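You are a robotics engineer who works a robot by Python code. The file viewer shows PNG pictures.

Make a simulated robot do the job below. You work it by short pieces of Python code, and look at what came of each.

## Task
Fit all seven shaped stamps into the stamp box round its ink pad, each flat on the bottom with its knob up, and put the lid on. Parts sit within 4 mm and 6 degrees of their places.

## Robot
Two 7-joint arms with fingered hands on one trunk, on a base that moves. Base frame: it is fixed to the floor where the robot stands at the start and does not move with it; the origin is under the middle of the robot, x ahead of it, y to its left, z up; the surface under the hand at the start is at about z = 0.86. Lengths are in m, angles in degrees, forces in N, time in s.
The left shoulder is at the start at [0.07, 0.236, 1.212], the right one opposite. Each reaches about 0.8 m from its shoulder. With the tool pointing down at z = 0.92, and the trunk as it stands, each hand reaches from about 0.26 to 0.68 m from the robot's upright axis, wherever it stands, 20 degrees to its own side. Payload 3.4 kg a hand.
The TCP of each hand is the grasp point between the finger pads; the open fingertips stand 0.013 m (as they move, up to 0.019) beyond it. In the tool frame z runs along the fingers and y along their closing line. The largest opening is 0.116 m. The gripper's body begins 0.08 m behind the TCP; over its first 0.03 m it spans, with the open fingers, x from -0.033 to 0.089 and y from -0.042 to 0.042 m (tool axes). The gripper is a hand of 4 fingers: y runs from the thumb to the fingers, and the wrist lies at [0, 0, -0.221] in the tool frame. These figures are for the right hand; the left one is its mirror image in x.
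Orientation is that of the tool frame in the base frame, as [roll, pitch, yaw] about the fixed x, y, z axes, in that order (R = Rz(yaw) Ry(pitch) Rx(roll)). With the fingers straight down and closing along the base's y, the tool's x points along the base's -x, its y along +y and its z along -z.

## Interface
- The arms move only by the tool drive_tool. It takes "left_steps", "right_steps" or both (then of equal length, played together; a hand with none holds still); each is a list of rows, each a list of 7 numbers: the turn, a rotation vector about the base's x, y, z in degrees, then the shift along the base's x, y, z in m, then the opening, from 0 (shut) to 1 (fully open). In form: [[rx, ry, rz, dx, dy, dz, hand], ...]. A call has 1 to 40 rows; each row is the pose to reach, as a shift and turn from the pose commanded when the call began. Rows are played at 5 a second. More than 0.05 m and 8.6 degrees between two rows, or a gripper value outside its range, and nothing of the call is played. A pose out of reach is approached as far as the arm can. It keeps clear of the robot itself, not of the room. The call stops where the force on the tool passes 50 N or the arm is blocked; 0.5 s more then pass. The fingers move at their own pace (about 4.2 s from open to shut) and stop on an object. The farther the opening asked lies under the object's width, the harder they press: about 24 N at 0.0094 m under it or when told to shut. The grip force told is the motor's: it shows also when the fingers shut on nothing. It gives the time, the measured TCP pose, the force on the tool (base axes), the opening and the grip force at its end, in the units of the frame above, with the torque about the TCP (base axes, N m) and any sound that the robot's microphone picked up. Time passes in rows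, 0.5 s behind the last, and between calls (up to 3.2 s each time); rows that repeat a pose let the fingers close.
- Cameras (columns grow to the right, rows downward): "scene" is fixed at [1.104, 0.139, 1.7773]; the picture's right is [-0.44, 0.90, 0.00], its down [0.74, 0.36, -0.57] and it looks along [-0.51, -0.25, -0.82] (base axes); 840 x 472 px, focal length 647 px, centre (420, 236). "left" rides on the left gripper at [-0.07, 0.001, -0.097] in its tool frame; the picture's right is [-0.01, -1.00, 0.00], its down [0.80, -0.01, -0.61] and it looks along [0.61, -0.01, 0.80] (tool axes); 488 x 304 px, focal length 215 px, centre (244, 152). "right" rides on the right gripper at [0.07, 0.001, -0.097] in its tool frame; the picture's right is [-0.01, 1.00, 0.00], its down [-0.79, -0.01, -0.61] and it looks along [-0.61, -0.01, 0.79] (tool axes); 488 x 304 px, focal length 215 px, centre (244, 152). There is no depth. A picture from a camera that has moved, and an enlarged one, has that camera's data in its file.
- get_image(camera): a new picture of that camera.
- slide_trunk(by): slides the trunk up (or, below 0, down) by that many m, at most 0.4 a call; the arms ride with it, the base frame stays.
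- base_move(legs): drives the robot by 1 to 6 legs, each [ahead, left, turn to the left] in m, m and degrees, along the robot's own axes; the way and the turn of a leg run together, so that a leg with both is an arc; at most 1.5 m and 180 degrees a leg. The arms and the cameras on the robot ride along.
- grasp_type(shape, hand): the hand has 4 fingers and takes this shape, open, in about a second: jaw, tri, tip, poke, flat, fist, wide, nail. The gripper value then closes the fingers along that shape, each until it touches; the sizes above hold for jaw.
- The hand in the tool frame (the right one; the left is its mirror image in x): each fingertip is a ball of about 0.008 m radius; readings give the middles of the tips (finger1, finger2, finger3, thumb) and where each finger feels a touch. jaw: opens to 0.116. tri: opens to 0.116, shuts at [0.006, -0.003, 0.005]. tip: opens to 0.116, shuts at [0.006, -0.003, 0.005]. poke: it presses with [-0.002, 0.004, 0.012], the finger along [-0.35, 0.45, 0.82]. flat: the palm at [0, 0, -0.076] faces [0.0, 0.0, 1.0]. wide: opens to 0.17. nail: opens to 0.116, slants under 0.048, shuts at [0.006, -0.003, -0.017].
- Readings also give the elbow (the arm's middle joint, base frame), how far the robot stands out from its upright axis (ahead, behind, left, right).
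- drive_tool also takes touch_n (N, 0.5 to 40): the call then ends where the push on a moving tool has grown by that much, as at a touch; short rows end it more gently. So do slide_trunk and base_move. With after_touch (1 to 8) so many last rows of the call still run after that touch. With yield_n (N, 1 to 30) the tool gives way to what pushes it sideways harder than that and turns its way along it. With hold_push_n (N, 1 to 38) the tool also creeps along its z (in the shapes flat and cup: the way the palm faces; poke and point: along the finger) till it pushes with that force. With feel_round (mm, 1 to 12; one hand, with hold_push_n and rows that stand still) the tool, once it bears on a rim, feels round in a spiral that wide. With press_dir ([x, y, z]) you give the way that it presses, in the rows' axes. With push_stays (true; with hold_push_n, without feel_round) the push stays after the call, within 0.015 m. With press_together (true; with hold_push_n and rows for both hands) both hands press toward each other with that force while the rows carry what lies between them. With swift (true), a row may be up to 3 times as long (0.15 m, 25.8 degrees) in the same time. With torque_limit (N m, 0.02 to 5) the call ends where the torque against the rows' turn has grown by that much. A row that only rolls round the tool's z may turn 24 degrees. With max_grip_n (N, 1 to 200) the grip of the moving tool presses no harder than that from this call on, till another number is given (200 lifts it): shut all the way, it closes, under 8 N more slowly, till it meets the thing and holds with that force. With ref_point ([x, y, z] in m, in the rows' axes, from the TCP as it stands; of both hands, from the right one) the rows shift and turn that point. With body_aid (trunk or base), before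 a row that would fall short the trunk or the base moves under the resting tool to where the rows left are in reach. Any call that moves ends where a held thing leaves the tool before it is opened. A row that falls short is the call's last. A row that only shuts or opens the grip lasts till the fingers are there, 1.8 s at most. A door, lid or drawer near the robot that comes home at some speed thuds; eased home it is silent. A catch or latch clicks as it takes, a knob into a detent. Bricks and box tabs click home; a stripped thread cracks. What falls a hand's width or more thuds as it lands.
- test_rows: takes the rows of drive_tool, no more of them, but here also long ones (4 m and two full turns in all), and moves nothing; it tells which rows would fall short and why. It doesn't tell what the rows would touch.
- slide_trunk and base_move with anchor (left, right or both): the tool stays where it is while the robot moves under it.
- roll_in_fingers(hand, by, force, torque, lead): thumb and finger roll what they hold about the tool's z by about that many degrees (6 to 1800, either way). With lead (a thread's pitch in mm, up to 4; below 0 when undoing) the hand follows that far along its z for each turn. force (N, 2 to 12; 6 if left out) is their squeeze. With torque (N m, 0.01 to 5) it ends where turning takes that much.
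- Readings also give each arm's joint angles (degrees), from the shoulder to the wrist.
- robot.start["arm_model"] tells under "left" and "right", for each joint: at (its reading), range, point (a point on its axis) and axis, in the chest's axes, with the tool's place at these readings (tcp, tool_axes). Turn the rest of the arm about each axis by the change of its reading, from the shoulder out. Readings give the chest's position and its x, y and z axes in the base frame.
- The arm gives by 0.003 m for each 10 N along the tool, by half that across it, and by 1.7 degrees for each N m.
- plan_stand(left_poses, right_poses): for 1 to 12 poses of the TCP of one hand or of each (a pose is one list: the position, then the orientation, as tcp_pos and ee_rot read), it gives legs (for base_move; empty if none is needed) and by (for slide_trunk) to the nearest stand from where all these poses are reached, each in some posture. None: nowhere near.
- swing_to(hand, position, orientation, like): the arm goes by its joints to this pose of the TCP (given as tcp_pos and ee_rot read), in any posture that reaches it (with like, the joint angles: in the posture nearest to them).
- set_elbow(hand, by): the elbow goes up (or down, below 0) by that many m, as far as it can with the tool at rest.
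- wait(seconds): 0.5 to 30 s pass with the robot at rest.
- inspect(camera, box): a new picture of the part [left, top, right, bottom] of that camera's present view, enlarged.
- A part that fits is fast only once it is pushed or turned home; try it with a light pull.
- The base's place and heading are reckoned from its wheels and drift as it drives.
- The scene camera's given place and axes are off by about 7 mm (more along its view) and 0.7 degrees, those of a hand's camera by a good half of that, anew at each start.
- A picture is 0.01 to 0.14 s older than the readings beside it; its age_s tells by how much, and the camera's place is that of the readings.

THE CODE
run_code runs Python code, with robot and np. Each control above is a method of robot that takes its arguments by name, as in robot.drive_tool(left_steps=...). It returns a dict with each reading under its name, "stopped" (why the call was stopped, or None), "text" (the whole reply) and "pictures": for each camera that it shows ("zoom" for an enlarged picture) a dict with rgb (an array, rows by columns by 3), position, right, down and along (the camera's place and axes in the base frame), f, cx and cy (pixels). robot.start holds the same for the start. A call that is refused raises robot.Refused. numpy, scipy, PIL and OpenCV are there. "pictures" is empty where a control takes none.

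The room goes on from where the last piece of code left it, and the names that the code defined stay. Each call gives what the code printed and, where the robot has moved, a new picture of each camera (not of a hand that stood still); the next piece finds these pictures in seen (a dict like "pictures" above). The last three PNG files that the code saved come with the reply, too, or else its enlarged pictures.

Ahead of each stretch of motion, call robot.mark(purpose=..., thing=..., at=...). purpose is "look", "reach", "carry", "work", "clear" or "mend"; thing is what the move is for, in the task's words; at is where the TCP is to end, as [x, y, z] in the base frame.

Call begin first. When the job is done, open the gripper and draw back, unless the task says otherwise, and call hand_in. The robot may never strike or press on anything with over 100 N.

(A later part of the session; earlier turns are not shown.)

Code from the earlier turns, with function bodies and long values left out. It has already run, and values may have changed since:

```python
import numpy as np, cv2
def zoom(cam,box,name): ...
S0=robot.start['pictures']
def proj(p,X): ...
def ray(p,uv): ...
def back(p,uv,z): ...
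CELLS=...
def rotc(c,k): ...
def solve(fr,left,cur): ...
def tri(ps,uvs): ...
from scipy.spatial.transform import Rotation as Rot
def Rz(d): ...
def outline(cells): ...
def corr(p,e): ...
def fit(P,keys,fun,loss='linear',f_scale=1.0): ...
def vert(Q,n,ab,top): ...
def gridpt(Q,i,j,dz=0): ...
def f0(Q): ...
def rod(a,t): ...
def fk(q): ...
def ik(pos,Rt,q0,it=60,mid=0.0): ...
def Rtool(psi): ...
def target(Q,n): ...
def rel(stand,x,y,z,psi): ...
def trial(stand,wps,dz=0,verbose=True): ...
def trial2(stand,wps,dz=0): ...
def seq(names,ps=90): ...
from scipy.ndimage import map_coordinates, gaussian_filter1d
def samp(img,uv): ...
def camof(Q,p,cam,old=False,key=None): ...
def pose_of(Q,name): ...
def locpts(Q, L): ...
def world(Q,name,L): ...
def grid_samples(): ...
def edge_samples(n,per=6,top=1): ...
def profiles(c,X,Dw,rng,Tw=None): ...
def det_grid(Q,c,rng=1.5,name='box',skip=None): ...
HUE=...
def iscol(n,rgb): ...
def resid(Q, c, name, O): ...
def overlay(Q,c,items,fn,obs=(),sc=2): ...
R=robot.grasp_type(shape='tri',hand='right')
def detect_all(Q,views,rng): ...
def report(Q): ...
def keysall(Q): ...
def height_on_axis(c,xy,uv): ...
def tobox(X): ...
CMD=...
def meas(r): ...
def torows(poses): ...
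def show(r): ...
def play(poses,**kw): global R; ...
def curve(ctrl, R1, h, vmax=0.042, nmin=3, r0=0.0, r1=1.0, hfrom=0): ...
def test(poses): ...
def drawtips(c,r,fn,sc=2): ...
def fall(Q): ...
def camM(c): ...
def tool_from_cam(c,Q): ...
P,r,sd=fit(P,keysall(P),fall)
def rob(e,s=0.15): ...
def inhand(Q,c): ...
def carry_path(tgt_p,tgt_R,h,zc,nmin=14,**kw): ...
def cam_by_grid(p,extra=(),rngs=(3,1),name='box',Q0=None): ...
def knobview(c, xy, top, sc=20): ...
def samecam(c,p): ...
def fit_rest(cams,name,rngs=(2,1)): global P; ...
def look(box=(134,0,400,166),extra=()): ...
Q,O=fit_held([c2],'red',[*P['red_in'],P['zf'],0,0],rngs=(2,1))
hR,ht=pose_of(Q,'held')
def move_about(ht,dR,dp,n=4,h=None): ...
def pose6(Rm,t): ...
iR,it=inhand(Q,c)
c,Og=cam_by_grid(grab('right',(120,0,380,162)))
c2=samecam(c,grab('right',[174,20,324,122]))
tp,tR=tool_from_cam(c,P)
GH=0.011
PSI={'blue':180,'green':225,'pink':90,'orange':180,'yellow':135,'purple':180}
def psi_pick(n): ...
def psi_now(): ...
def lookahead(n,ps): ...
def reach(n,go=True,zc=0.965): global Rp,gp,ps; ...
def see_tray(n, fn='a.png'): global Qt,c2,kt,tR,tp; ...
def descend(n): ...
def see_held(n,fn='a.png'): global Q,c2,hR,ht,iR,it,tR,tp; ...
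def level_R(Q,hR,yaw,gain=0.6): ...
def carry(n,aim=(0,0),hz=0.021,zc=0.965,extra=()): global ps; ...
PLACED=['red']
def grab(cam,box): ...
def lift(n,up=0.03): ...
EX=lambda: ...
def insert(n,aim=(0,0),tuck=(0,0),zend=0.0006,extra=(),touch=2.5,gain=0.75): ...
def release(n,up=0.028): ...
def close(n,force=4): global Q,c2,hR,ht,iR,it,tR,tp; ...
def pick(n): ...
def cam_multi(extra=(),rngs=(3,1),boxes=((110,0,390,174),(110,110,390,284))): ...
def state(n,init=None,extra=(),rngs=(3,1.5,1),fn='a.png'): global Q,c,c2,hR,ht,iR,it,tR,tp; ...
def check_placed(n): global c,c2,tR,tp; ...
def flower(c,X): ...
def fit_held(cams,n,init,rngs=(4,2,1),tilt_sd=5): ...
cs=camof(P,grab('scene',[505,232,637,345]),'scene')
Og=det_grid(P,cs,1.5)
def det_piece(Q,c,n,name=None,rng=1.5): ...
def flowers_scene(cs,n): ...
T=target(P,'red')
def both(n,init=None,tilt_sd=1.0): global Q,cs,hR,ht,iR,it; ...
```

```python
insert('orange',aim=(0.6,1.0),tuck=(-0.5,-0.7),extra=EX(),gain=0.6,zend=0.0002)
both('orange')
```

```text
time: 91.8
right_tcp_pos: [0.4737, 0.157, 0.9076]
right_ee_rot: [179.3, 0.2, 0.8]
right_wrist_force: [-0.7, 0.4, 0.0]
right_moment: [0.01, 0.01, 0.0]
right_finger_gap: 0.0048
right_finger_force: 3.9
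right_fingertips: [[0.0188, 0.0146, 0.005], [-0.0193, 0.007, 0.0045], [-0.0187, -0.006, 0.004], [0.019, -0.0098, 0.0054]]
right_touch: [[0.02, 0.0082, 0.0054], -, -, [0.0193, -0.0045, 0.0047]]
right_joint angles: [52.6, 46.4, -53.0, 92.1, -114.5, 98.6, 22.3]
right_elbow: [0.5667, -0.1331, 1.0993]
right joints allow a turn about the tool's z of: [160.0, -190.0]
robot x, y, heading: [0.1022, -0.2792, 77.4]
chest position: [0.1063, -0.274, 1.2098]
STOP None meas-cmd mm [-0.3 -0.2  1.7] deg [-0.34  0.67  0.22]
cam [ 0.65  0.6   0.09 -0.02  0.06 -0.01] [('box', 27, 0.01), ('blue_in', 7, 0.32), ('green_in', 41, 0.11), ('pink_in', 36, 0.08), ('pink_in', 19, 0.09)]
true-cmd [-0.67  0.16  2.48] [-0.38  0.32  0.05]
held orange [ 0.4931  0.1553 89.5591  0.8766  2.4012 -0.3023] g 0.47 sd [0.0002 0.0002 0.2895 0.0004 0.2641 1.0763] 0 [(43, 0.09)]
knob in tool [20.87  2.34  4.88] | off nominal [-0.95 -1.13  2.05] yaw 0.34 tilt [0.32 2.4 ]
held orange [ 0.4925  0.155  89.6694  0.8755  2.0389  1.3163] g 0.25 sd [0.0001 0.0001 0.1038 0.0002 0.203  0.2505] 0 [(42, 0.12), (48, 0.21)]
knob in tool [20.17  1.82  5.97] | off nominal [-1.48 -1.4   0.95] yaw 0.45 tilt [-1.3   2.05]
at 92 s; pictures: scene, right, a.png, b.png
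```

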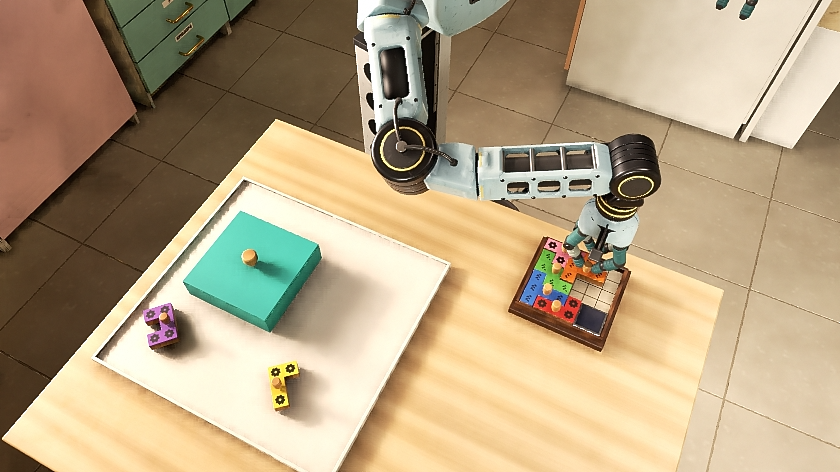

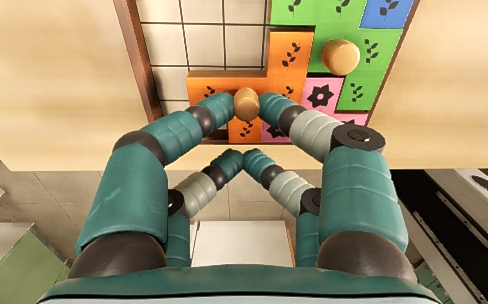

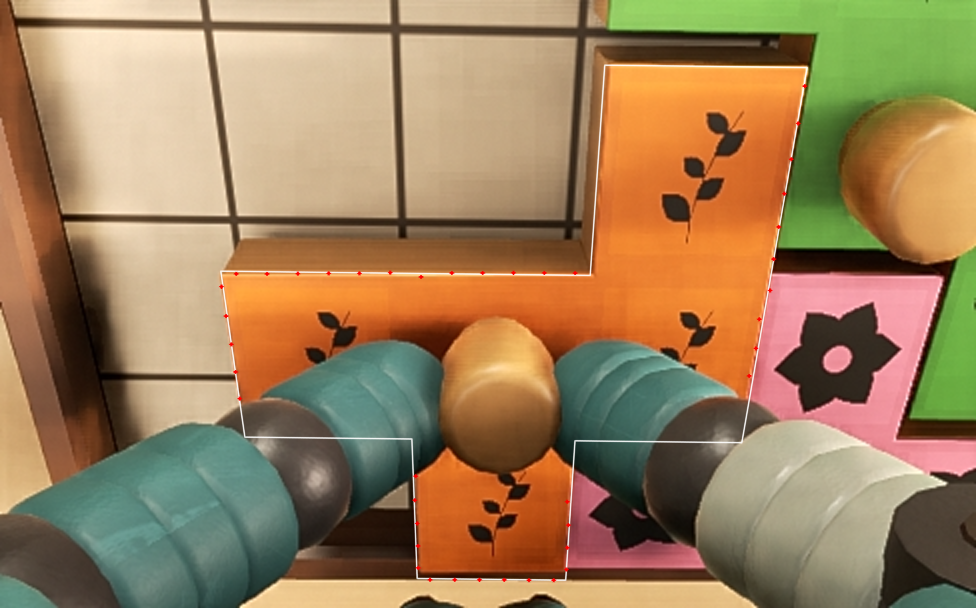

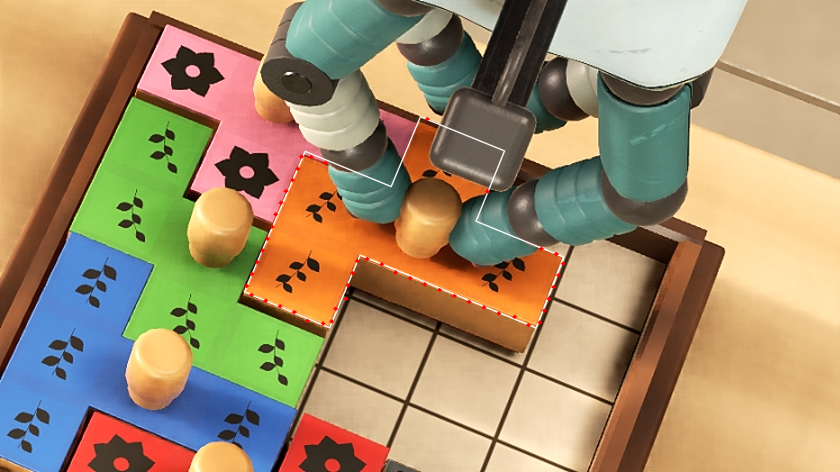

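```python
release('orange')
Q['held'][:2]+=[0.0005,0.0003]
check_placed('orange')
cs=camof(P,grab('scene',[525,240,637,310]),'scene'); O=fit_rest([c2,cs],'orange_in',rngs=(1.5,1)); overlay(P,cs,[(m,m+'_in') for m in PLACED],'a.png',O[1:],sc=1)
flowers_scene(cs,'pink')
```

```text
time: 94.2
right_tcp_pos: [0.473, 0.1562, 0.9358]
right_ee_rot: [179.3, 0.2, 0.8]
right_wrist_force: [0.5, -0.8, 0.5]
right_moment: [0.02, -0.02, 0.0]
right_finger_gap: 0.0244
right_finger_force: 0.2
right_fingertips: [[0.0193, 0.0208, 0.0052], [-0.0187, 0.0202, 0.0049], [-0.0185, -0.0204, 0.0053], [0.0193, -0.0209, 0.0046]]
right_joint angles: [54.9, 47.0, -51.8, 93.8, -112.6, 102.0, 23.1]
right_elbow: [0.5701, -0.1326, 1.1103]
right joints allow a turn about the tool's z of: [150.0, -190.0]
robot x, y, heading: [0.1022, -0.2792, 77.4]
chest position: [0.1063, -0.2741, 1.2098]
STOP None meas-cmd mm [-1.  -1.   2.6] deg [-0.34  0.67  0.22]
cam [ 1.94 -1.53 -0.2   0.01  0.07  0.05] [('box', 28, 0.01), ('blue_in', 10, 0.3), ('green_in', 48, 0.09), ('pink_in', 41, 0.06), ('pink_in', 7, 0.04)]
orange_in off nominal mm [ 0.03 -1.37] deg -0.14 [(57, 0.09)]
held orange [ 0.4941  0.1548 89.3921  0.8747 -0.0191  1.06  ] g 0.39 sd [0.0002 0.0002 0.2324 0.0004 0.3059 0.8299] 0 [(57, 0.08)]
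height 0.19
true-cmd [-0.4797 -1.4586  2.0136]
orange_in off nominal mm [ 0.05 -1.43] deg -0.03 [(57, 0.09), (66, 0.07)]
pink (0, -1) [[-55.4674 -55.634   16.18  ]]
pink (1, 0) [[-33.481  -33.6022  16.18  ]]
at 94 s; pictures: scene, right, b.png, a.png
```

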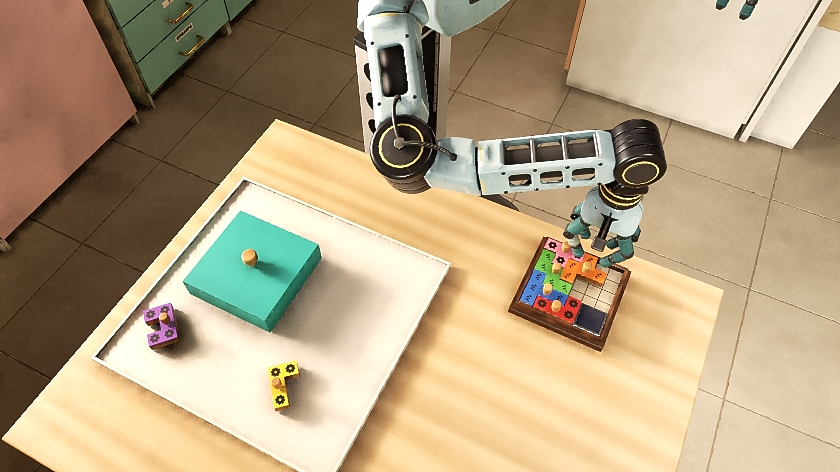

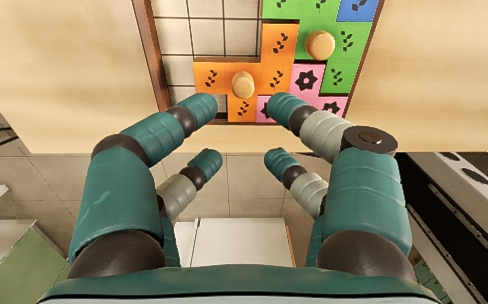

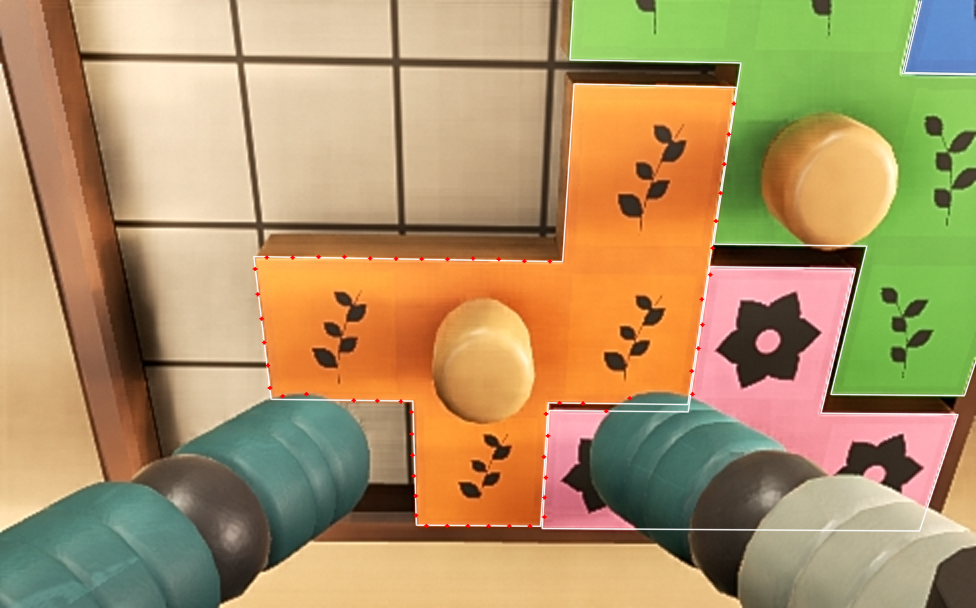

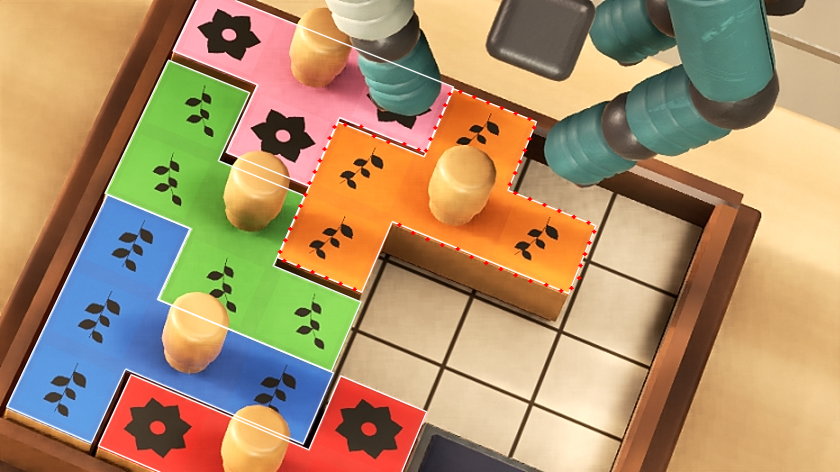

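```python
HB=[144,12,344,152]
reach('yellow')
```

```text
TEST 28 every row is in reach
time: 99.3
right_tcp_pos: [0.8794, -0.1709, 0.9226]
right_ee_rot: [179.7, 0.4, -93.1]
right_wrist_force: [0.2, 1.1, 0.0]
right_moment: [0.04, 0.01, 0.01]
right_finger_gap: 0.0247
right_finger_force: 0.1
right_fingertips: [[0.0193, 0.0208, 0.0052], [-0.0187, 0.0202, 0.0049], [-0.0185, -0.0204, 0.0053], [0.0193, -0.0209, 0.0046]]
right_joint angles: [29.5, 97.9, -57.5, 55.5, -67.1, 71.5, 36.5]
right_elbow: [0.6204, -0.3128, 1.2297]
right joints allow a turn about the tool's z of: [130.0, -210.0]
robot x, y, heading: [0.1022, -0.2792, 77.4]
chest position: [0.108, -0.2753, 1.2126]
STOP None meas-cmd mm [ 1.5 -0.6  2.3] deg [0.42 0.28 0.37]
held yellow [ 0.8771 -0.1897 41.5782  0.865  -0.0205 -0.0306] g 0.58 sd [0.     0.0001 0.0663 0.0002 0.097  0.0955] 3 [(31, 0.05)]
model [ 0.877  -0.1895 41.5325] 0.8647111554098544 knob in tool [17.79  0.48 30.81]
at 99 s; pictures: scene, right, a.png
```

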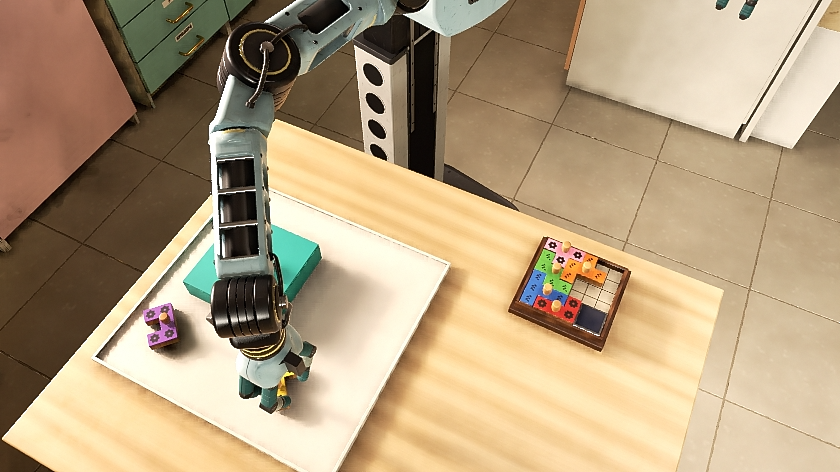

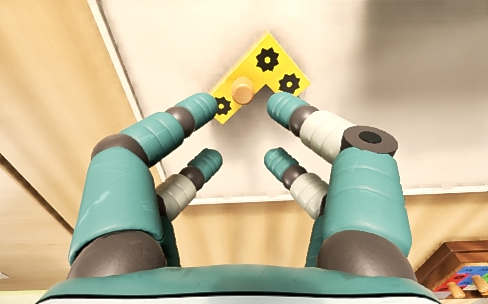

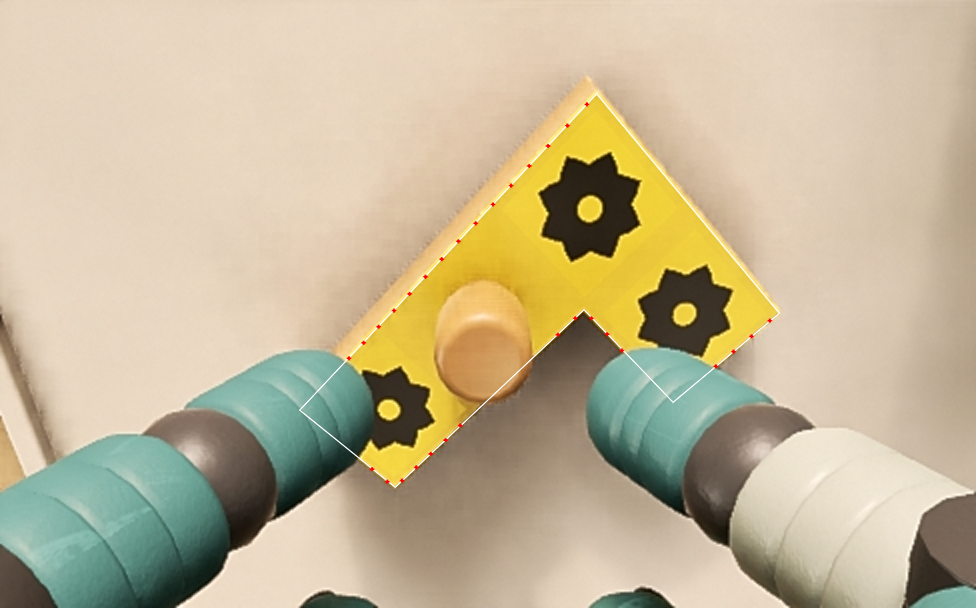

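```python
HB=[154,18,344,151]
pick('yellow')
cs=camof(P,grab('scene',[530,250,642,345]),'scene'); Og=det_grid(P,cs,1.5); print(np.median(np.abs(resid(P,cs,'box',Og))))
overlay(P,cs,[(m,m+'_in') for m in PLACED],'b.png',sc=1)
```

```text
time: 100.9
right_tcp_pos: [0.8792, -0.1695, 0.8987]
right_ee_rot: [179.7, 0.4, -93.1]
right_wrist_force: [-0.4, -0.1, -0.4]
right_moment: [0.03, -0.02, 0.01]
right_finger_gap: 0.0213
right_finger_force: 0.1
right_fingertips: [[0.0198, 0.0197, 0.0049], [-0.0193, 0.0193, 0.0052], [-0.0191, -0.0195, 0.0052], [0.019, -0.019, 0.0053]]
right_joint angles: [28.4, 95.1, -58.5, 53.6, -66.8, 69.0, 35.9]
right_elbow: [0.6223, -0.3072, 1.2185]
right joints allow a turn about the tool's z of: [130.0, -200.0]
robot x, y, heading: [0.1022, -0.2792, 77.4]
chest position: [0.108, -0.2753, 1.2126]
STOP None meas-cmd mm [ 2.  -0.7  2.6] deg [0.42 0.28 0.37]
held yellow [ 0.8781 -0.1885 41.6229  0.8655  0.0061  0.0024] g 0.57 sd [0.     0.0001 0.0869 0.0002 0.0987 0.0985] 2 [(20, 0.04)]
model [ 0.877  -0.1895 41.5325] 0.8647111554098544 knob in tool [18.89 -0.26  6.52]
time: 102.9
right_tcp_pos: [0.8795, -0.1694, 0.8986]
right_ee_rot: [179.7, 0.4, -93.1]
right_wrist_force: [1.2, -0.1, -0.6]
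right_mean force: [-0.06, 0.06, 0.16]
right_moment: [0.01, -0.02, 0.03]
right_finger_gap: 0.0069
right_finger_force: 3.9
right_fingertips: [[0.0183, 0.0141, 0.0052], [-0.0187, 0.0056, 0.0036], [-0.0194, -0.0054, 0.0046], [0.0194, -0.0115, 0.004]]
right_touch: [[0.0194, 0.0077, 0.0054], -, -, [0.019, -0.0054, 0.0042]]
right_joint angles: [28.4, 95.1, -58.5, 53.5, -66.8, 69.0, 35.9]
right_elbow: [0.6223, -0.3072, 1.2185]
right joints allow a turn about the tool's z of: [130.0, -200.0]
robot x, y, heading: [0.1022, -0.2792, 77.4]
chest position: [0.1081, -0.2752, 1.2126]
STOP None meas-cmd mm [ 2.3 -0.6  2.5] deg [0.42 0.28 0.37]
held yellow [ 0.8775 -0.1885 41.7315  0.8664 -0.1457 -0.8723] g 0.5 sd [0.0001 0.0003 0.1406 0.0004 0.618  0.4315] 2 [(18, 0.04)]
knob in tool [19.32  1.02  5.51]
time: 104.2
right_tcp_pos: [0.878, -0.1693, 0.927]
right_ee_rot: [179.8, 0.4, -93.7]
right_wrist_force: [0.7, 0.8, -0.1]
right_moment: [-0.01, 0.02, 0.03]
right_finger_gap: 0.007
right_finger_force: 3.6
right_fingertips: [[0.0183, 0.0141, 0.0052], [-0.0187, 0.0056, 0.0036], [-0.0194, -0.0054, 0.0046], [0.0194, -0.0115, 0.004]]
right_touch: [[0.0191, 0.0078, 0.0046], -, -, [0.0186, -0.0063, 0.0055]]
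right_joint angles: [29.1, 98.6, -56.6, 56.4, -67.3, 71.9, 37.7]
right_elbow: [0.6229, -0.315, 1.233]
right joints allow a turn about the tool's z of: [130.0, -210.0]
robot x, y, heading: [0.1022, -0.2792, 77.4]
chest position: [0.108, -0.2753, 1.2126]
STOP None meas-cmd mm [ 0.8 -0.5  0.9] deg [ 0.41  0.17 -0.23]
held yellow [ 0.8763 -0.1877 41.2321  0.8945 -0.0318 -2.2114] g 0.53 sd [0.0001 0.0004 0.1181 0.0005 0.6648 0.5477] 2 [(27, 0.03)]
knob in tool [19.39  1.02  5.66] true-cmd [ 0.5 -0.4  1.2]
0.02463634651267898
at 104 s; pictures: scene, right, a.png, b.png
```

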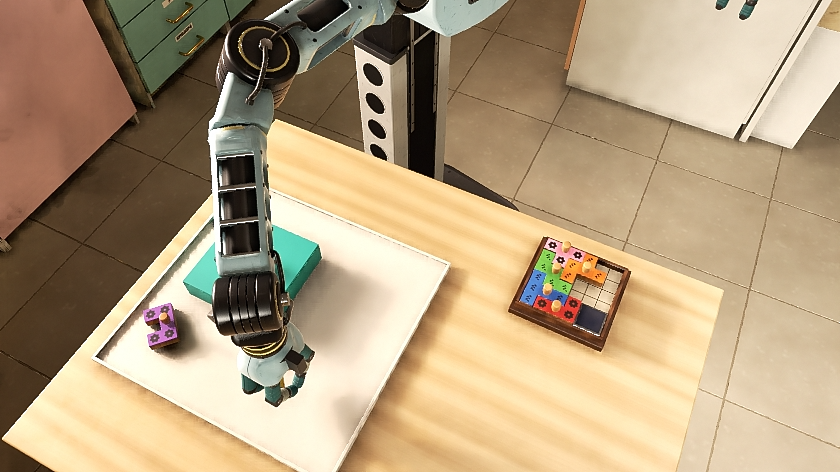

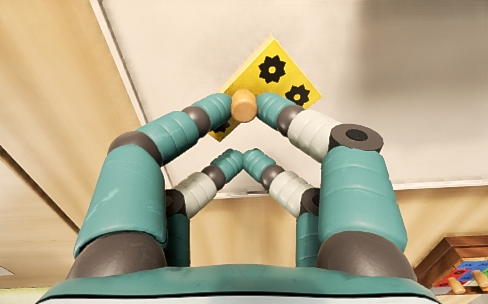

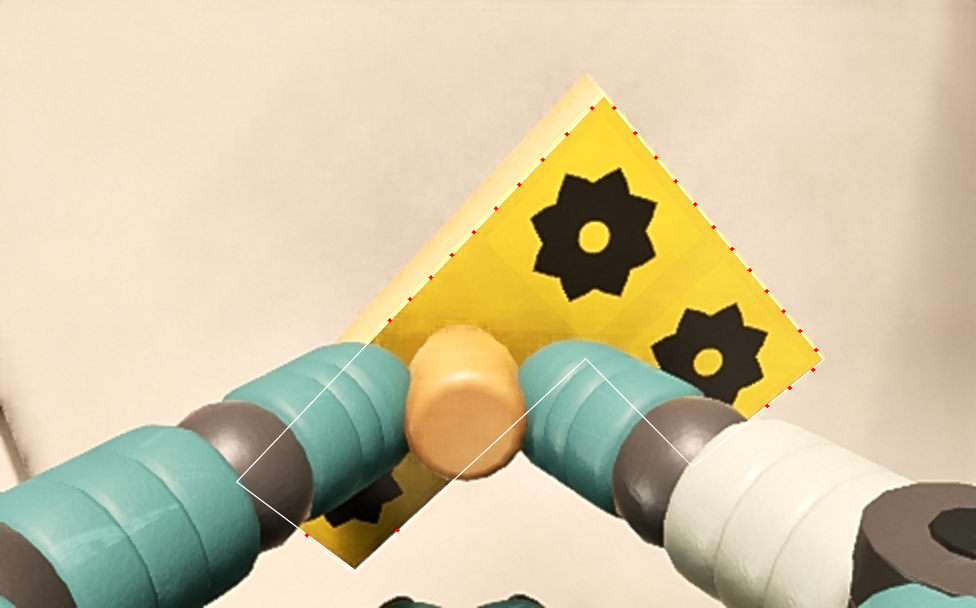

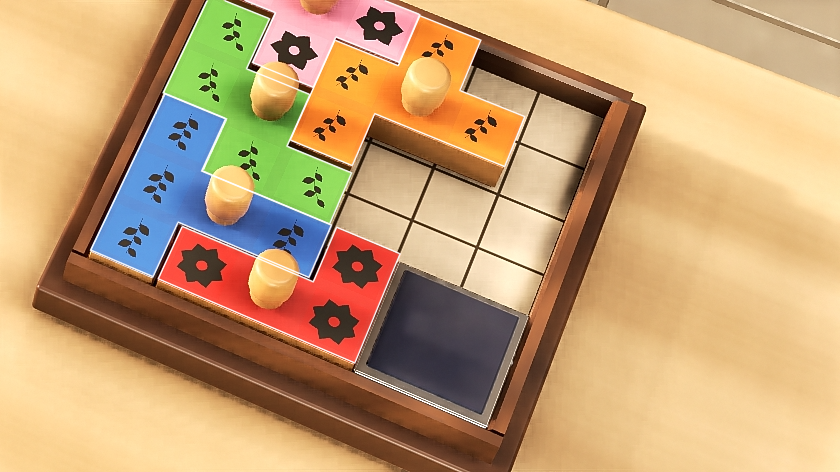

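```python
def refit_level(n,sd=0.6):
    global Q,hR,ht,iR,it
    i0=Q['held'].copy(); i0[4:]=0; Q,O=fit_held([c2],n,i0,rngs=(1.5,1),tilt_sd=sd); hR,ht=pose_of(Q,'held'); iR,it=inhand(Q,c2)
refit_level('yellow')
carry('yellow',aim=(0.3,-0.5),hz=0.0195,extra=EX())
both('yellow')
```

```text
held yellow [ 0.8759 -0.1877 41.4476  0.8937  0.0318 -0.8965] g 0.48 sd [0.0002 0.0003 0.1446 0.0006 0.5139 0.4222] 2 [(18, 0.03)]
TEST 19 every row is in reach
time: 108.5
right_tcp_pos: [0.528, 0.1907, 0.9302]
right_ee_rot: [179.1, -0.1, -45.4]
right_wrist_force: [0.0, 0.7, -0.2]
right_moment: [0.02, 0.02, 0.02]
right_finger_gap: 0.0069
right_finger_force: 4.3
right_fingertips: [[0.0187, 0.014, 0.004], [-0.0187, 0.0056, 0.0036], [-0.0194, -0.0054, 0.0046], [0.0194, -0.0115, 0.004]]
right_touch: [[0.0188, 0.0074, 0.0038], -, -, [0.0196, -0.0061, 0.0033]]
right_joint angles: [56.8, 42.4, -48.1, 77.0, -117.2, 101.2, 55.9]
right_elbow: [0.5582, -0.112, 1.1078]
right joints allow a turn about the tool's z of: [130.0, -230.0]
robot x, y, heading: [0.1022, -0.2792, 77.4]
chest position: [0.1075, -0.2733, 1.2119]
STOP None meas-cmd mm [ 1.7 -1.1  2.9] deg [-0.16  0.59  0.29]
cam [ 0.05 -0.16 -1.48  0.02  0.02  0.01] [('box', 7, 0.03), ('red_in', 24, 0.17), ('blue_in', 11, 0.09), ('green_in', 26, 0.11), ('pink_in', 32, 0.09), ('orange_in', 39, 0.11), ('box', 7, 0.01), ('pink_in', 7, 0.04), ('orange_in', 9, 0.12)]
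true-cmd [ 1.42 -1.9   2.31] [-0.27  0.39  0.05]
held yellow [ 0.5413  0.1761 89.2033  0.8996 -0.9101 -2.576 ] g 0.35 sd [0.0005 0.0004 0.1274 0.001  0.8301 1.3485] 2 [(25, 0.05)]
knob in tool [19.97  1.06  3.21] | off nominal [ 3.03 -1.72 25.04] yaw -0.01 tilt [ 2.56 -0.95]
held yellow [ 0.5406  0.1758 89.2501  0.8976  0.1293 -1.0419] g 0.3 sd [0.0001 0.0001 0.1019 0.0002 0.248  0.3073] 4 [(25, 0.11), (32, 0.16)]
knob in tool [19.44  0.88  5.18] | off nominal [ 2.28 -1.97 23.04] yaw 0.03 tilt [1.04 0.12]
at 108 s; pictures: scene, right, a.png, b.png
```

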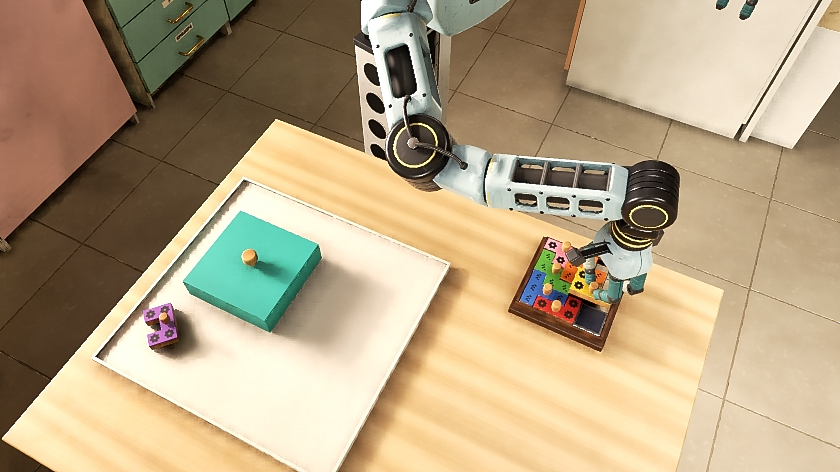

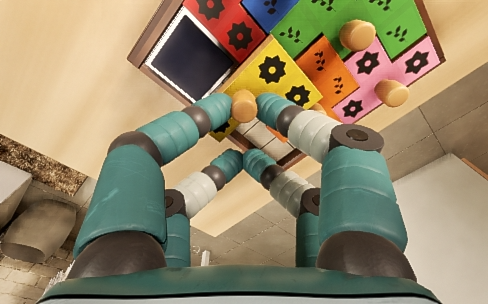

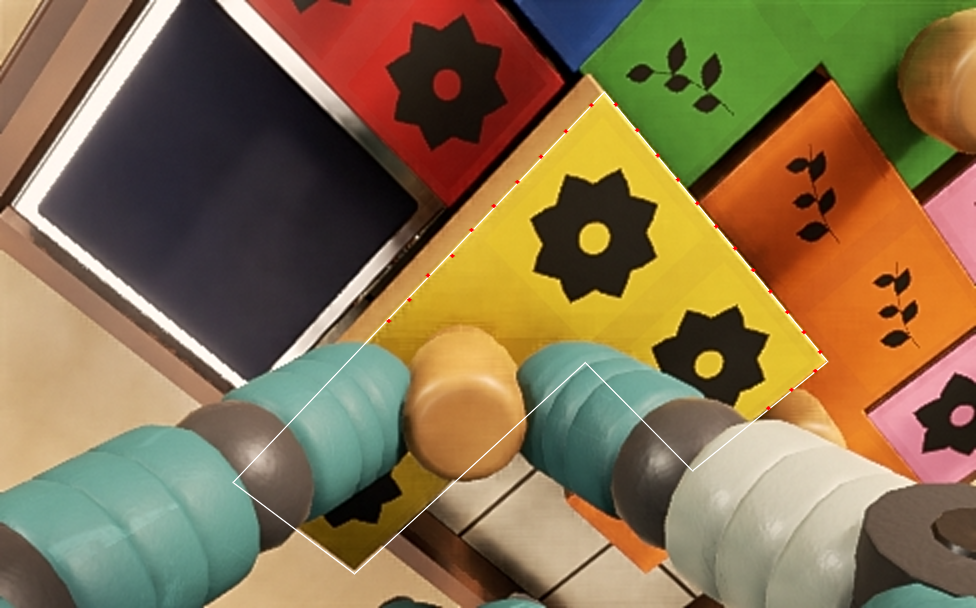

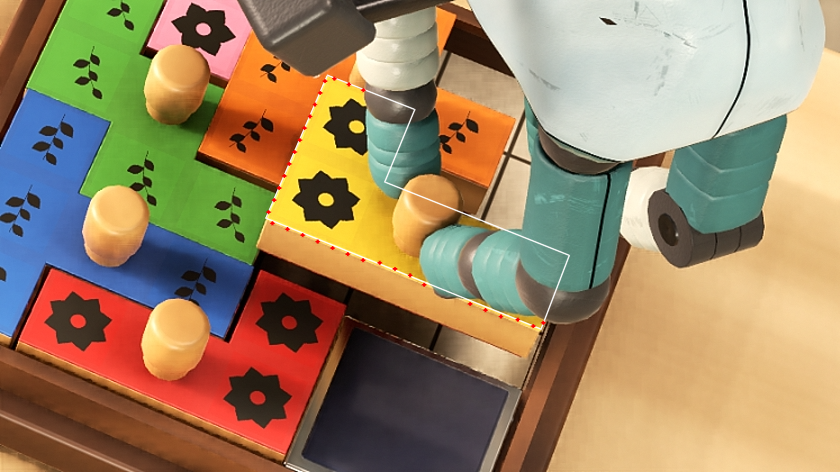

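```python
def approach(n,aim,z,gain=0.5,rows=3,touch=2.5):
    T=target(P,n); dp=np.r_[T[:2]+Rz(P['box'][2])[:2,:2]@(np.array(aim)*1e-3),P['zf']+z]-ht
    play(move_about(ht,level_R(Q,hR,T[2],gain),dp,n=rows),touch_n=touch); sense(n)
    if R['stopped']: CMD['p']=np.r_[CMD['p'][:2],tp[2]]
def sense(n):
    global c,c2,tp,tR,Q,ht
    c=cam_multi(EX()); c2=samecam(c,grab('right',HB)); tp,tR=tool_from_cam(c,P)
    print('true-cmd',np.round((tp-CMD['p'])*1e3,2),np.round(Rot.from_matrix(tR@CMD['R'].T).as_rotvec(degrees=True),2))
    ht=tp+tR@it; both(n,init=pose6(tR@iR,ht))
approach('yellow',(0.4,-0.3),0.0178)
```

```text
time: 109.6
right_tcp_pos: [0.5252, 0.192, 0.9236]
right_ee_rot: [179.2, -0.1, -45.4]
right_wrist_force: [-0.1, -0.3, 0.2]
right_moment: [0.03, 0.01, -0.01]
right_finger_gap: 0.0069
right_finger_force: 3.8
right_fingertips: [[0.0187, 0.014, 0.004], [-0.0187, 0.0056, 0.0036], [-0.0194, -0.0054, 0.0046], [0.0194, -0.0115, 0.004]]
right_touch: [[0.0192, 0.0077, 0.0032], -, -, [0.0191, -0.0067, 0.0045]]
right_joint angles: [56.6, 41.7, -48.5, 76.3, -117.7, 100.4, 56.1]
right_elbow: [0.5551, -0.1082, 1.1095]
right joints allow a turn about the tool's z of: [130.0, -230.0]
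robot x, y, heading: [0.1022, -0.2792, 77.4]
chest position: [0.1075, -0.2734, 1.2119]
STOP None meas-cmd mm [ 0.8 -1.8  1.7] deg [0.43 0.57 0.33]
cam [-0.34 -1.06 -0.38 -0.07 -0.07  0.03] [('box', 6, 0.02), ('red_in', 22, 0.14), ('blue_in', 8, 0.16), ('green_in', 23, 0.11), ('pink_in', 31, 0.07), ('orange_in', 37, 0.11), ('box', 6, 0.02), ('pink_in', 8, 0.1), ('orange_in', 9, 0.05)]
true-cmd [ 0.55 -0.94  1.97] [0.29 0.39 0.02]
held yellow [ 0.538   0.1787 89.1946  0.892  -0.0353 -1.1426] g 0.28 sd [0.0001 0.0001 0.0917 0.0002 0.2444 0.3023] 4 [(26, 0.04), (32, 0.11)]
knob in tool [19.54  0.9   5.04] | off nominal [-0.37  0.88 17.44] yaw -0.02 tilt [ 1.14 -0.05]
at 110 s; pictures: scene, right, a.png, b.png
```

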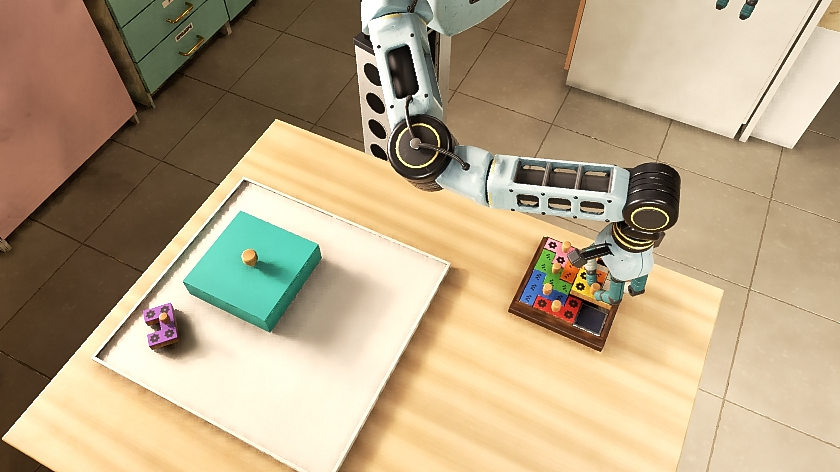

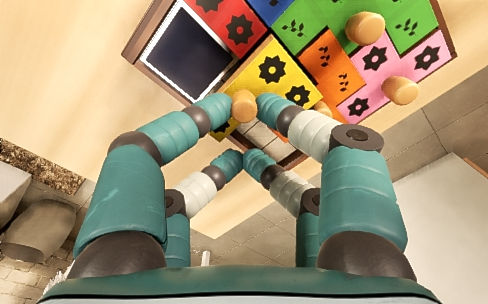

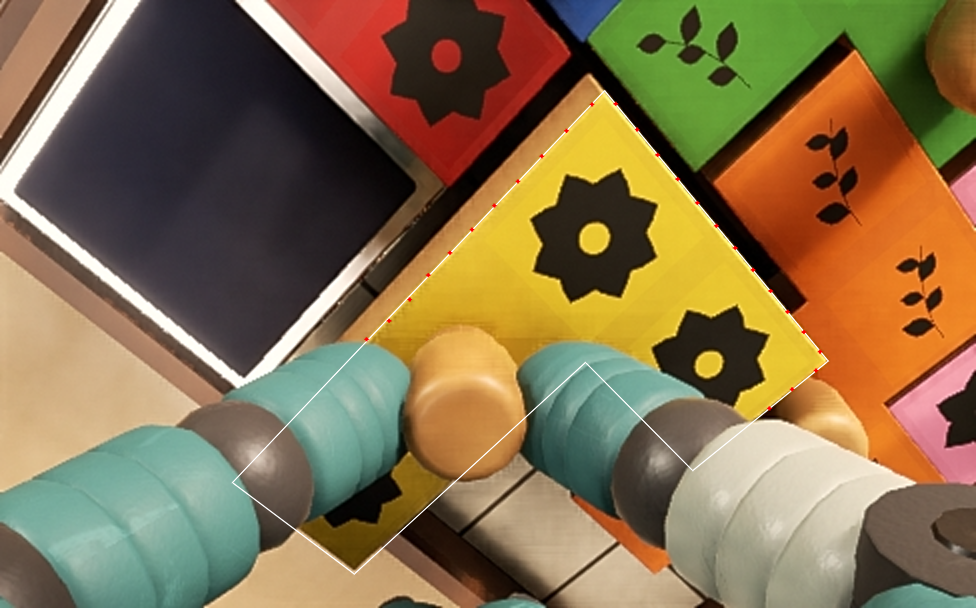

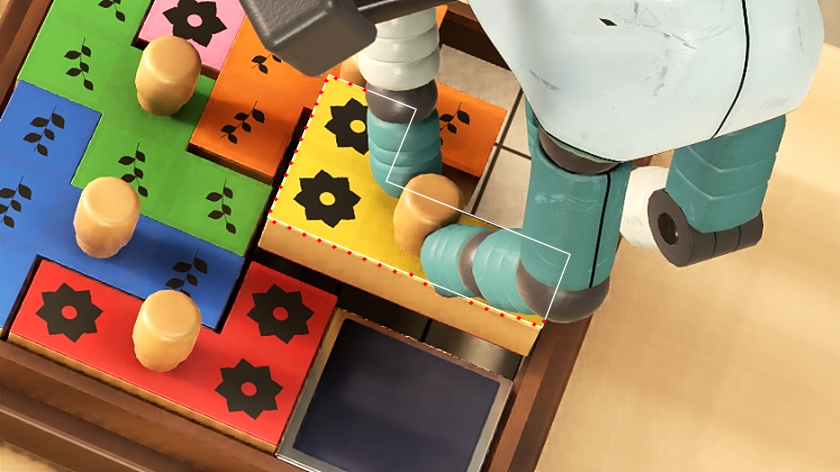

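```python
def insert2(n,aim,tuck,zend=0.0004,touch=2.5,gain=0.0):
    T=target(P,n); d0=np.r_[T[:2]+np.array(aim)*1e-3-ht[:2],0]; d1=np.r_[(np.array(tuck)-aim)*1e-3,0]; z0=ht[2]-P['zf']
    rv=Rot.from_matrix(level_R(Q,hR,T[2],gain)).as_rotvec(); ps=[]
    for z,t in [(z0-0.001,0)]+[zz for zz in [(0.0135,0),(0.0098,0),(0.006,.2),(0.0026,.8),(zend,1)] if zz[0]<z0-0.002]:
        Ri=Rot.from_rotvec(rv).as_matrix(); ps.append((ht+Ri@(CMD['p']-ht)+d0+t*d1+[0,0,z-z0],Ri@CMD['R'],0.0))
    off=tp[2]-CMD['p'][2]
    play(ps,touch_n=touch); sense(n)
    if R['stopped']: CMD['p']=np.r_[CMD['p'][:2],tp[2]-off]
insert2('yellow',(0.1,-0.1),(0.4,-0.9))
```

```text
time: 111.3
right_tcp_pos: [0.5265, 0.1917, 0.9076]
right_ee_rot: [178.9, -0.6, -45.5]
right_wrist_force: [-0.5, -1.0, 0.1]
right_moment: [0.01, -0.01, 0.01]
right_finger_gap: 0.0069
right_finger_force: 4.1
right_fingertips: [[0.0187, 0.014, 0.004], [-0.0187, 0.0056, 0.0036], [-0.0194, -0.0054, 0.0046], [0.0194, -0.0115, 0.004]]
right_touch: [[0.0193, 0.0078, 0.0043], -, -, [0.0193, -0.0063, 0.0035]]
right_joint angles: [55.5, 41.4, -49.3, 75.3, -118.3, 98.8, 55.6]
right_elbow: [0.554, -0.1092, 1.1032]
right joints allow a turn about the tool's z of: [130.0, -230.0]
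robot x, y, heading: [0.1022, -0.2792, 77.4]
chest position: [0.1075, -0.2734, 1.2119]
STOP None meas-cmd mm [ 1.3 -0.3  2.7] deg [-0.14  0.44  0.2 ]
cam [-0.34  0.1  -0.93 -0.01 -0.04 -0.03] [('box', 3, 0.01), ('red_in', 23, 0.03), ('blue_in', 10, 0.12), ('green_in', 24, 0.09), ('pink_in', 18, 0.07), ('orange_in', 39, 0.06), ('box', 3, 0.03), ('pink_in', 5, 0.08), ('orange_in', 14, 0.1)]
true-cmd [ 0.43 -0.89  2.65] [-0.17  0.26 -0.02]
held yellow [ 0.5387  0.1762 89.1274  0.8753 -0.2185  1.0503] g 0.34 sd [0.0001 0.0001 0.1223 0.0002 0.2569 0.3144] 4 [(14, 0.04), (20, 0.25)]
knob in tool [19.33  0.61  5.45] | off nominal [ 0.43 -1.58  0.81] yaw -0.09 tilt [-1.05 -0.2 ]
at 111 s; pictures: scene, right, a.png, b.png
```

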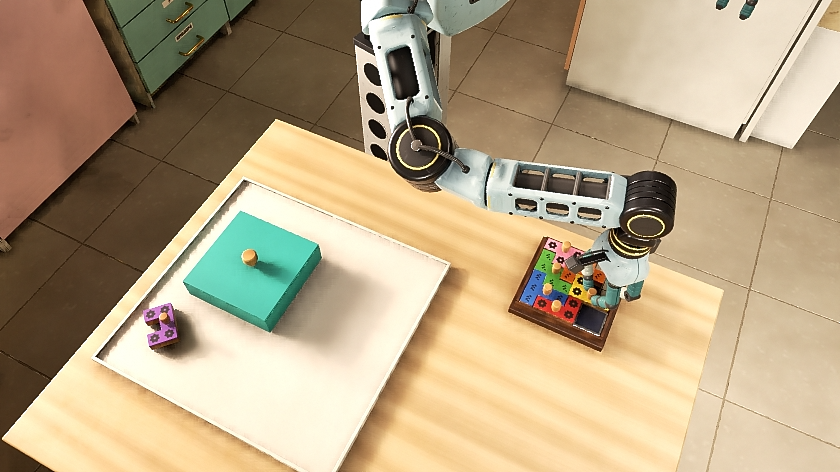

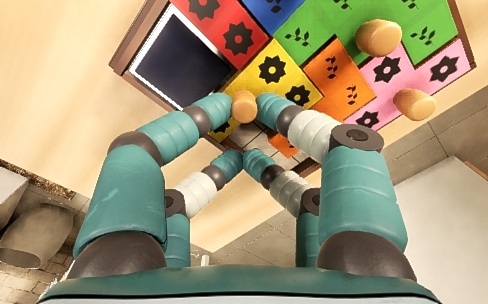

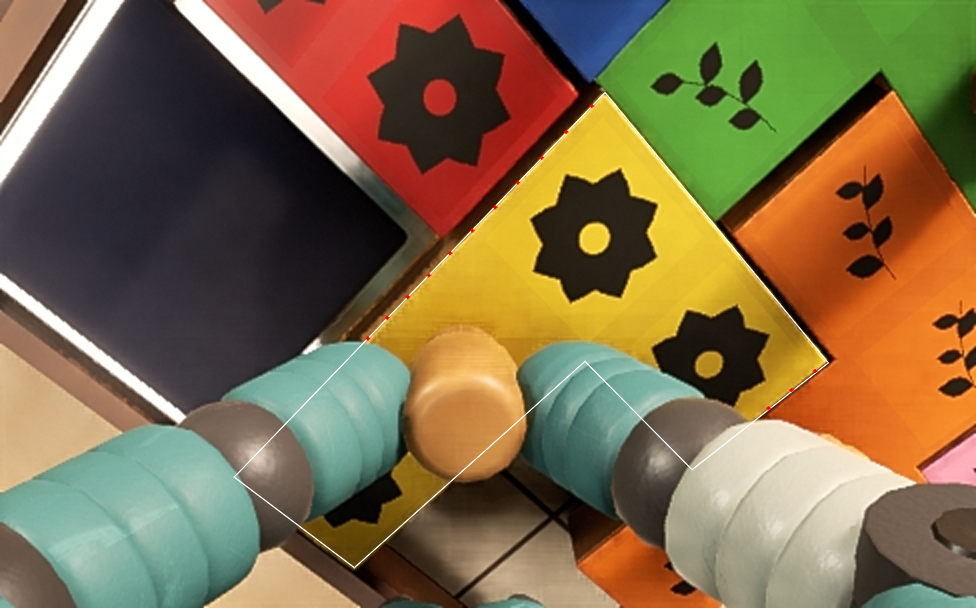

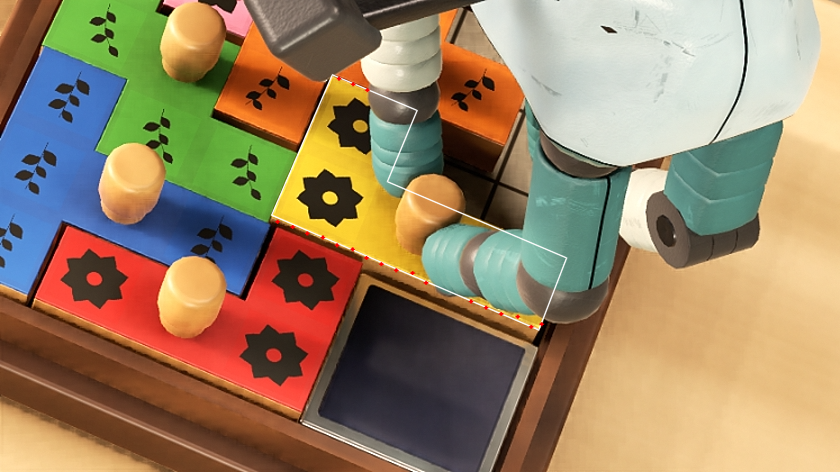

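```python
release('yellow')
ok=check_placed('yellow'); PSI['purple']=196
cs=camof(P,grab('scene',[525,255,637,325]),'scene')
for n in ['yellow','red']:
  for ab in CELLS[n]:
    if ab==(0,0): continue
    X=world(P,n+'_in',np.array([[*ab,0,0,1.]]))[0]
    try: a,b=flower(c2,X),flower(cs,X)
    except Exception: continue
    if a is not None and b is not None: Y,e=tri([c2,cs],[a,b]); print(n,ab,tobox(Y),np.round(e,1).ravel())
if ok: HB=[139,10,349,155]; reach('purple',zc=0.975)
```

```text
time: 113.6
right_tcp_pos: [0.5254, 0.1916, 0.934]
right_ee_rot: [179.0, -0.6, -45.5]
right_wrist_force: [-0.5, 0.5, 0.3]
right_moment: [-0.03, -0.02, 0.01]
right_finger_gap: 0.0276
right_finger_force: 0.1
right_fingertips: [[0.0187, 0.0212, 0.005], [-0.018, 0.021, 0.0036], [-0.0191, -0.0216, 0.0043], [0.0186, -0.0209, 0.0043]]
right_joint angles: [57.8, 41.9, -48.5, 76.8, -117.1, 102.2, 56.4]
right_elbow: [0.5541, -0.108, 1.113]
right joints allow a turn about the tool's z of: [120.0, -230.0]
robot x, y, heading: [0.1022, -0.2792, 77.4]
chest position: [0.1075, -0.2735, 1.2119]
STOP None meas-cmd mm [ 0.2 -0.4  1.6] deg [-0.07  0.37  0.2 ]
cam [ 0.85 -1.64 -0.54 -0.05  0.04  0.  ] [('box', 9, 0.02), ('red_in', 22, 0.12), ('blue_in', 9, 0.11), ('green_in', 27, 0.13), ('pink_in', 36, 0.09), ('orange_in', 38, 0.12), ('box', 7, 0.01), ('pink_in', 5, 0.53), ('orange_in', 10, 0.07)]
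yellow_in off nominal mm [ 0.47 -1.23] deg 0.06 [(32, 0.06)]
held yellow [ 0.5389  0.1765 89.3355  0.8747 -0.4279  0.2805] g 0.36 sd [0.0002 0.0001 0.1179 0.0003 0.5786 0.4741] 3 [(32, 0.06)]
height 0.2
true-cmd [-0.4003 -0.7054  1.9276]
yellow (1, 0) [[11.1145 54.1511 15.3079]] [-0.   0.1 -0.1  0.1]
yellow (-1, 0) [[11.3517  9.82   15.9885]] [-0.  0. -0. -0.]
yellow (-1, 1) [[-10.5884   9.7853  16.0834]] [-0.   0.1 -0.1 -0. ]
red (0, -1) [[ 55.2782 -31.0876  14.2635]] [ 5.1 -4.8  4.2  3.3]
red (-1, 1) [[33.9476 11.8337 16.0026]] [-0.1  0.1 -0.1 -0. ]
TEST 32 every row is in reach
time: 119.6
right_tcp_pos: [0.8578, -0.4199, 0.9228]
right_ee_rot: [179.9, 0.4, 63.2]
right_wrist_force: [0.7, -1.0, -0.4]
right_moment: [0.01, 0.02, 0.0]
right_finger_gap: 0.0274
right_finger_force: 0.1
right_fingertips: [[0.0187, 0.0212, 0.005], [-0.018, 0.021, 0.0036], [-0.0191, -0.0216, 0.0043], [0.0186, -0.0209, 0.0043]]
right_joint angles: [67.7, 121.1, -107.1, 57.9, -59.2, 67.0, -147.3]
right_elbow: [0.5675, -0.4228, 1.2496]
right joints allow a turn about the tool's z of: [350.0, -20.0]
robot x, y, heading: [0.1022, -0.2792, 77.4]
chest position: [0.1081, -0.2752, 1.2129]
STOP None meas-cmd mm [ 1.7 -0.6  2.5] deg [-0.4   0.09 -0.06]
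held purple [ 0.865  -0.401  47.1983  0.8649  0.0197 -0.0277] g 0.56 sd [0.     0.0001 0.0514 0.0001 0.0939 0.0904] 4 [(59, 0.05)]
model [ 0.8646 -0.402  47.2595] 0.8647111554098544 knob in tool [20.9  -1.23 30.71]
at 120 s; pictures: scene, right, b.png, a.png
```

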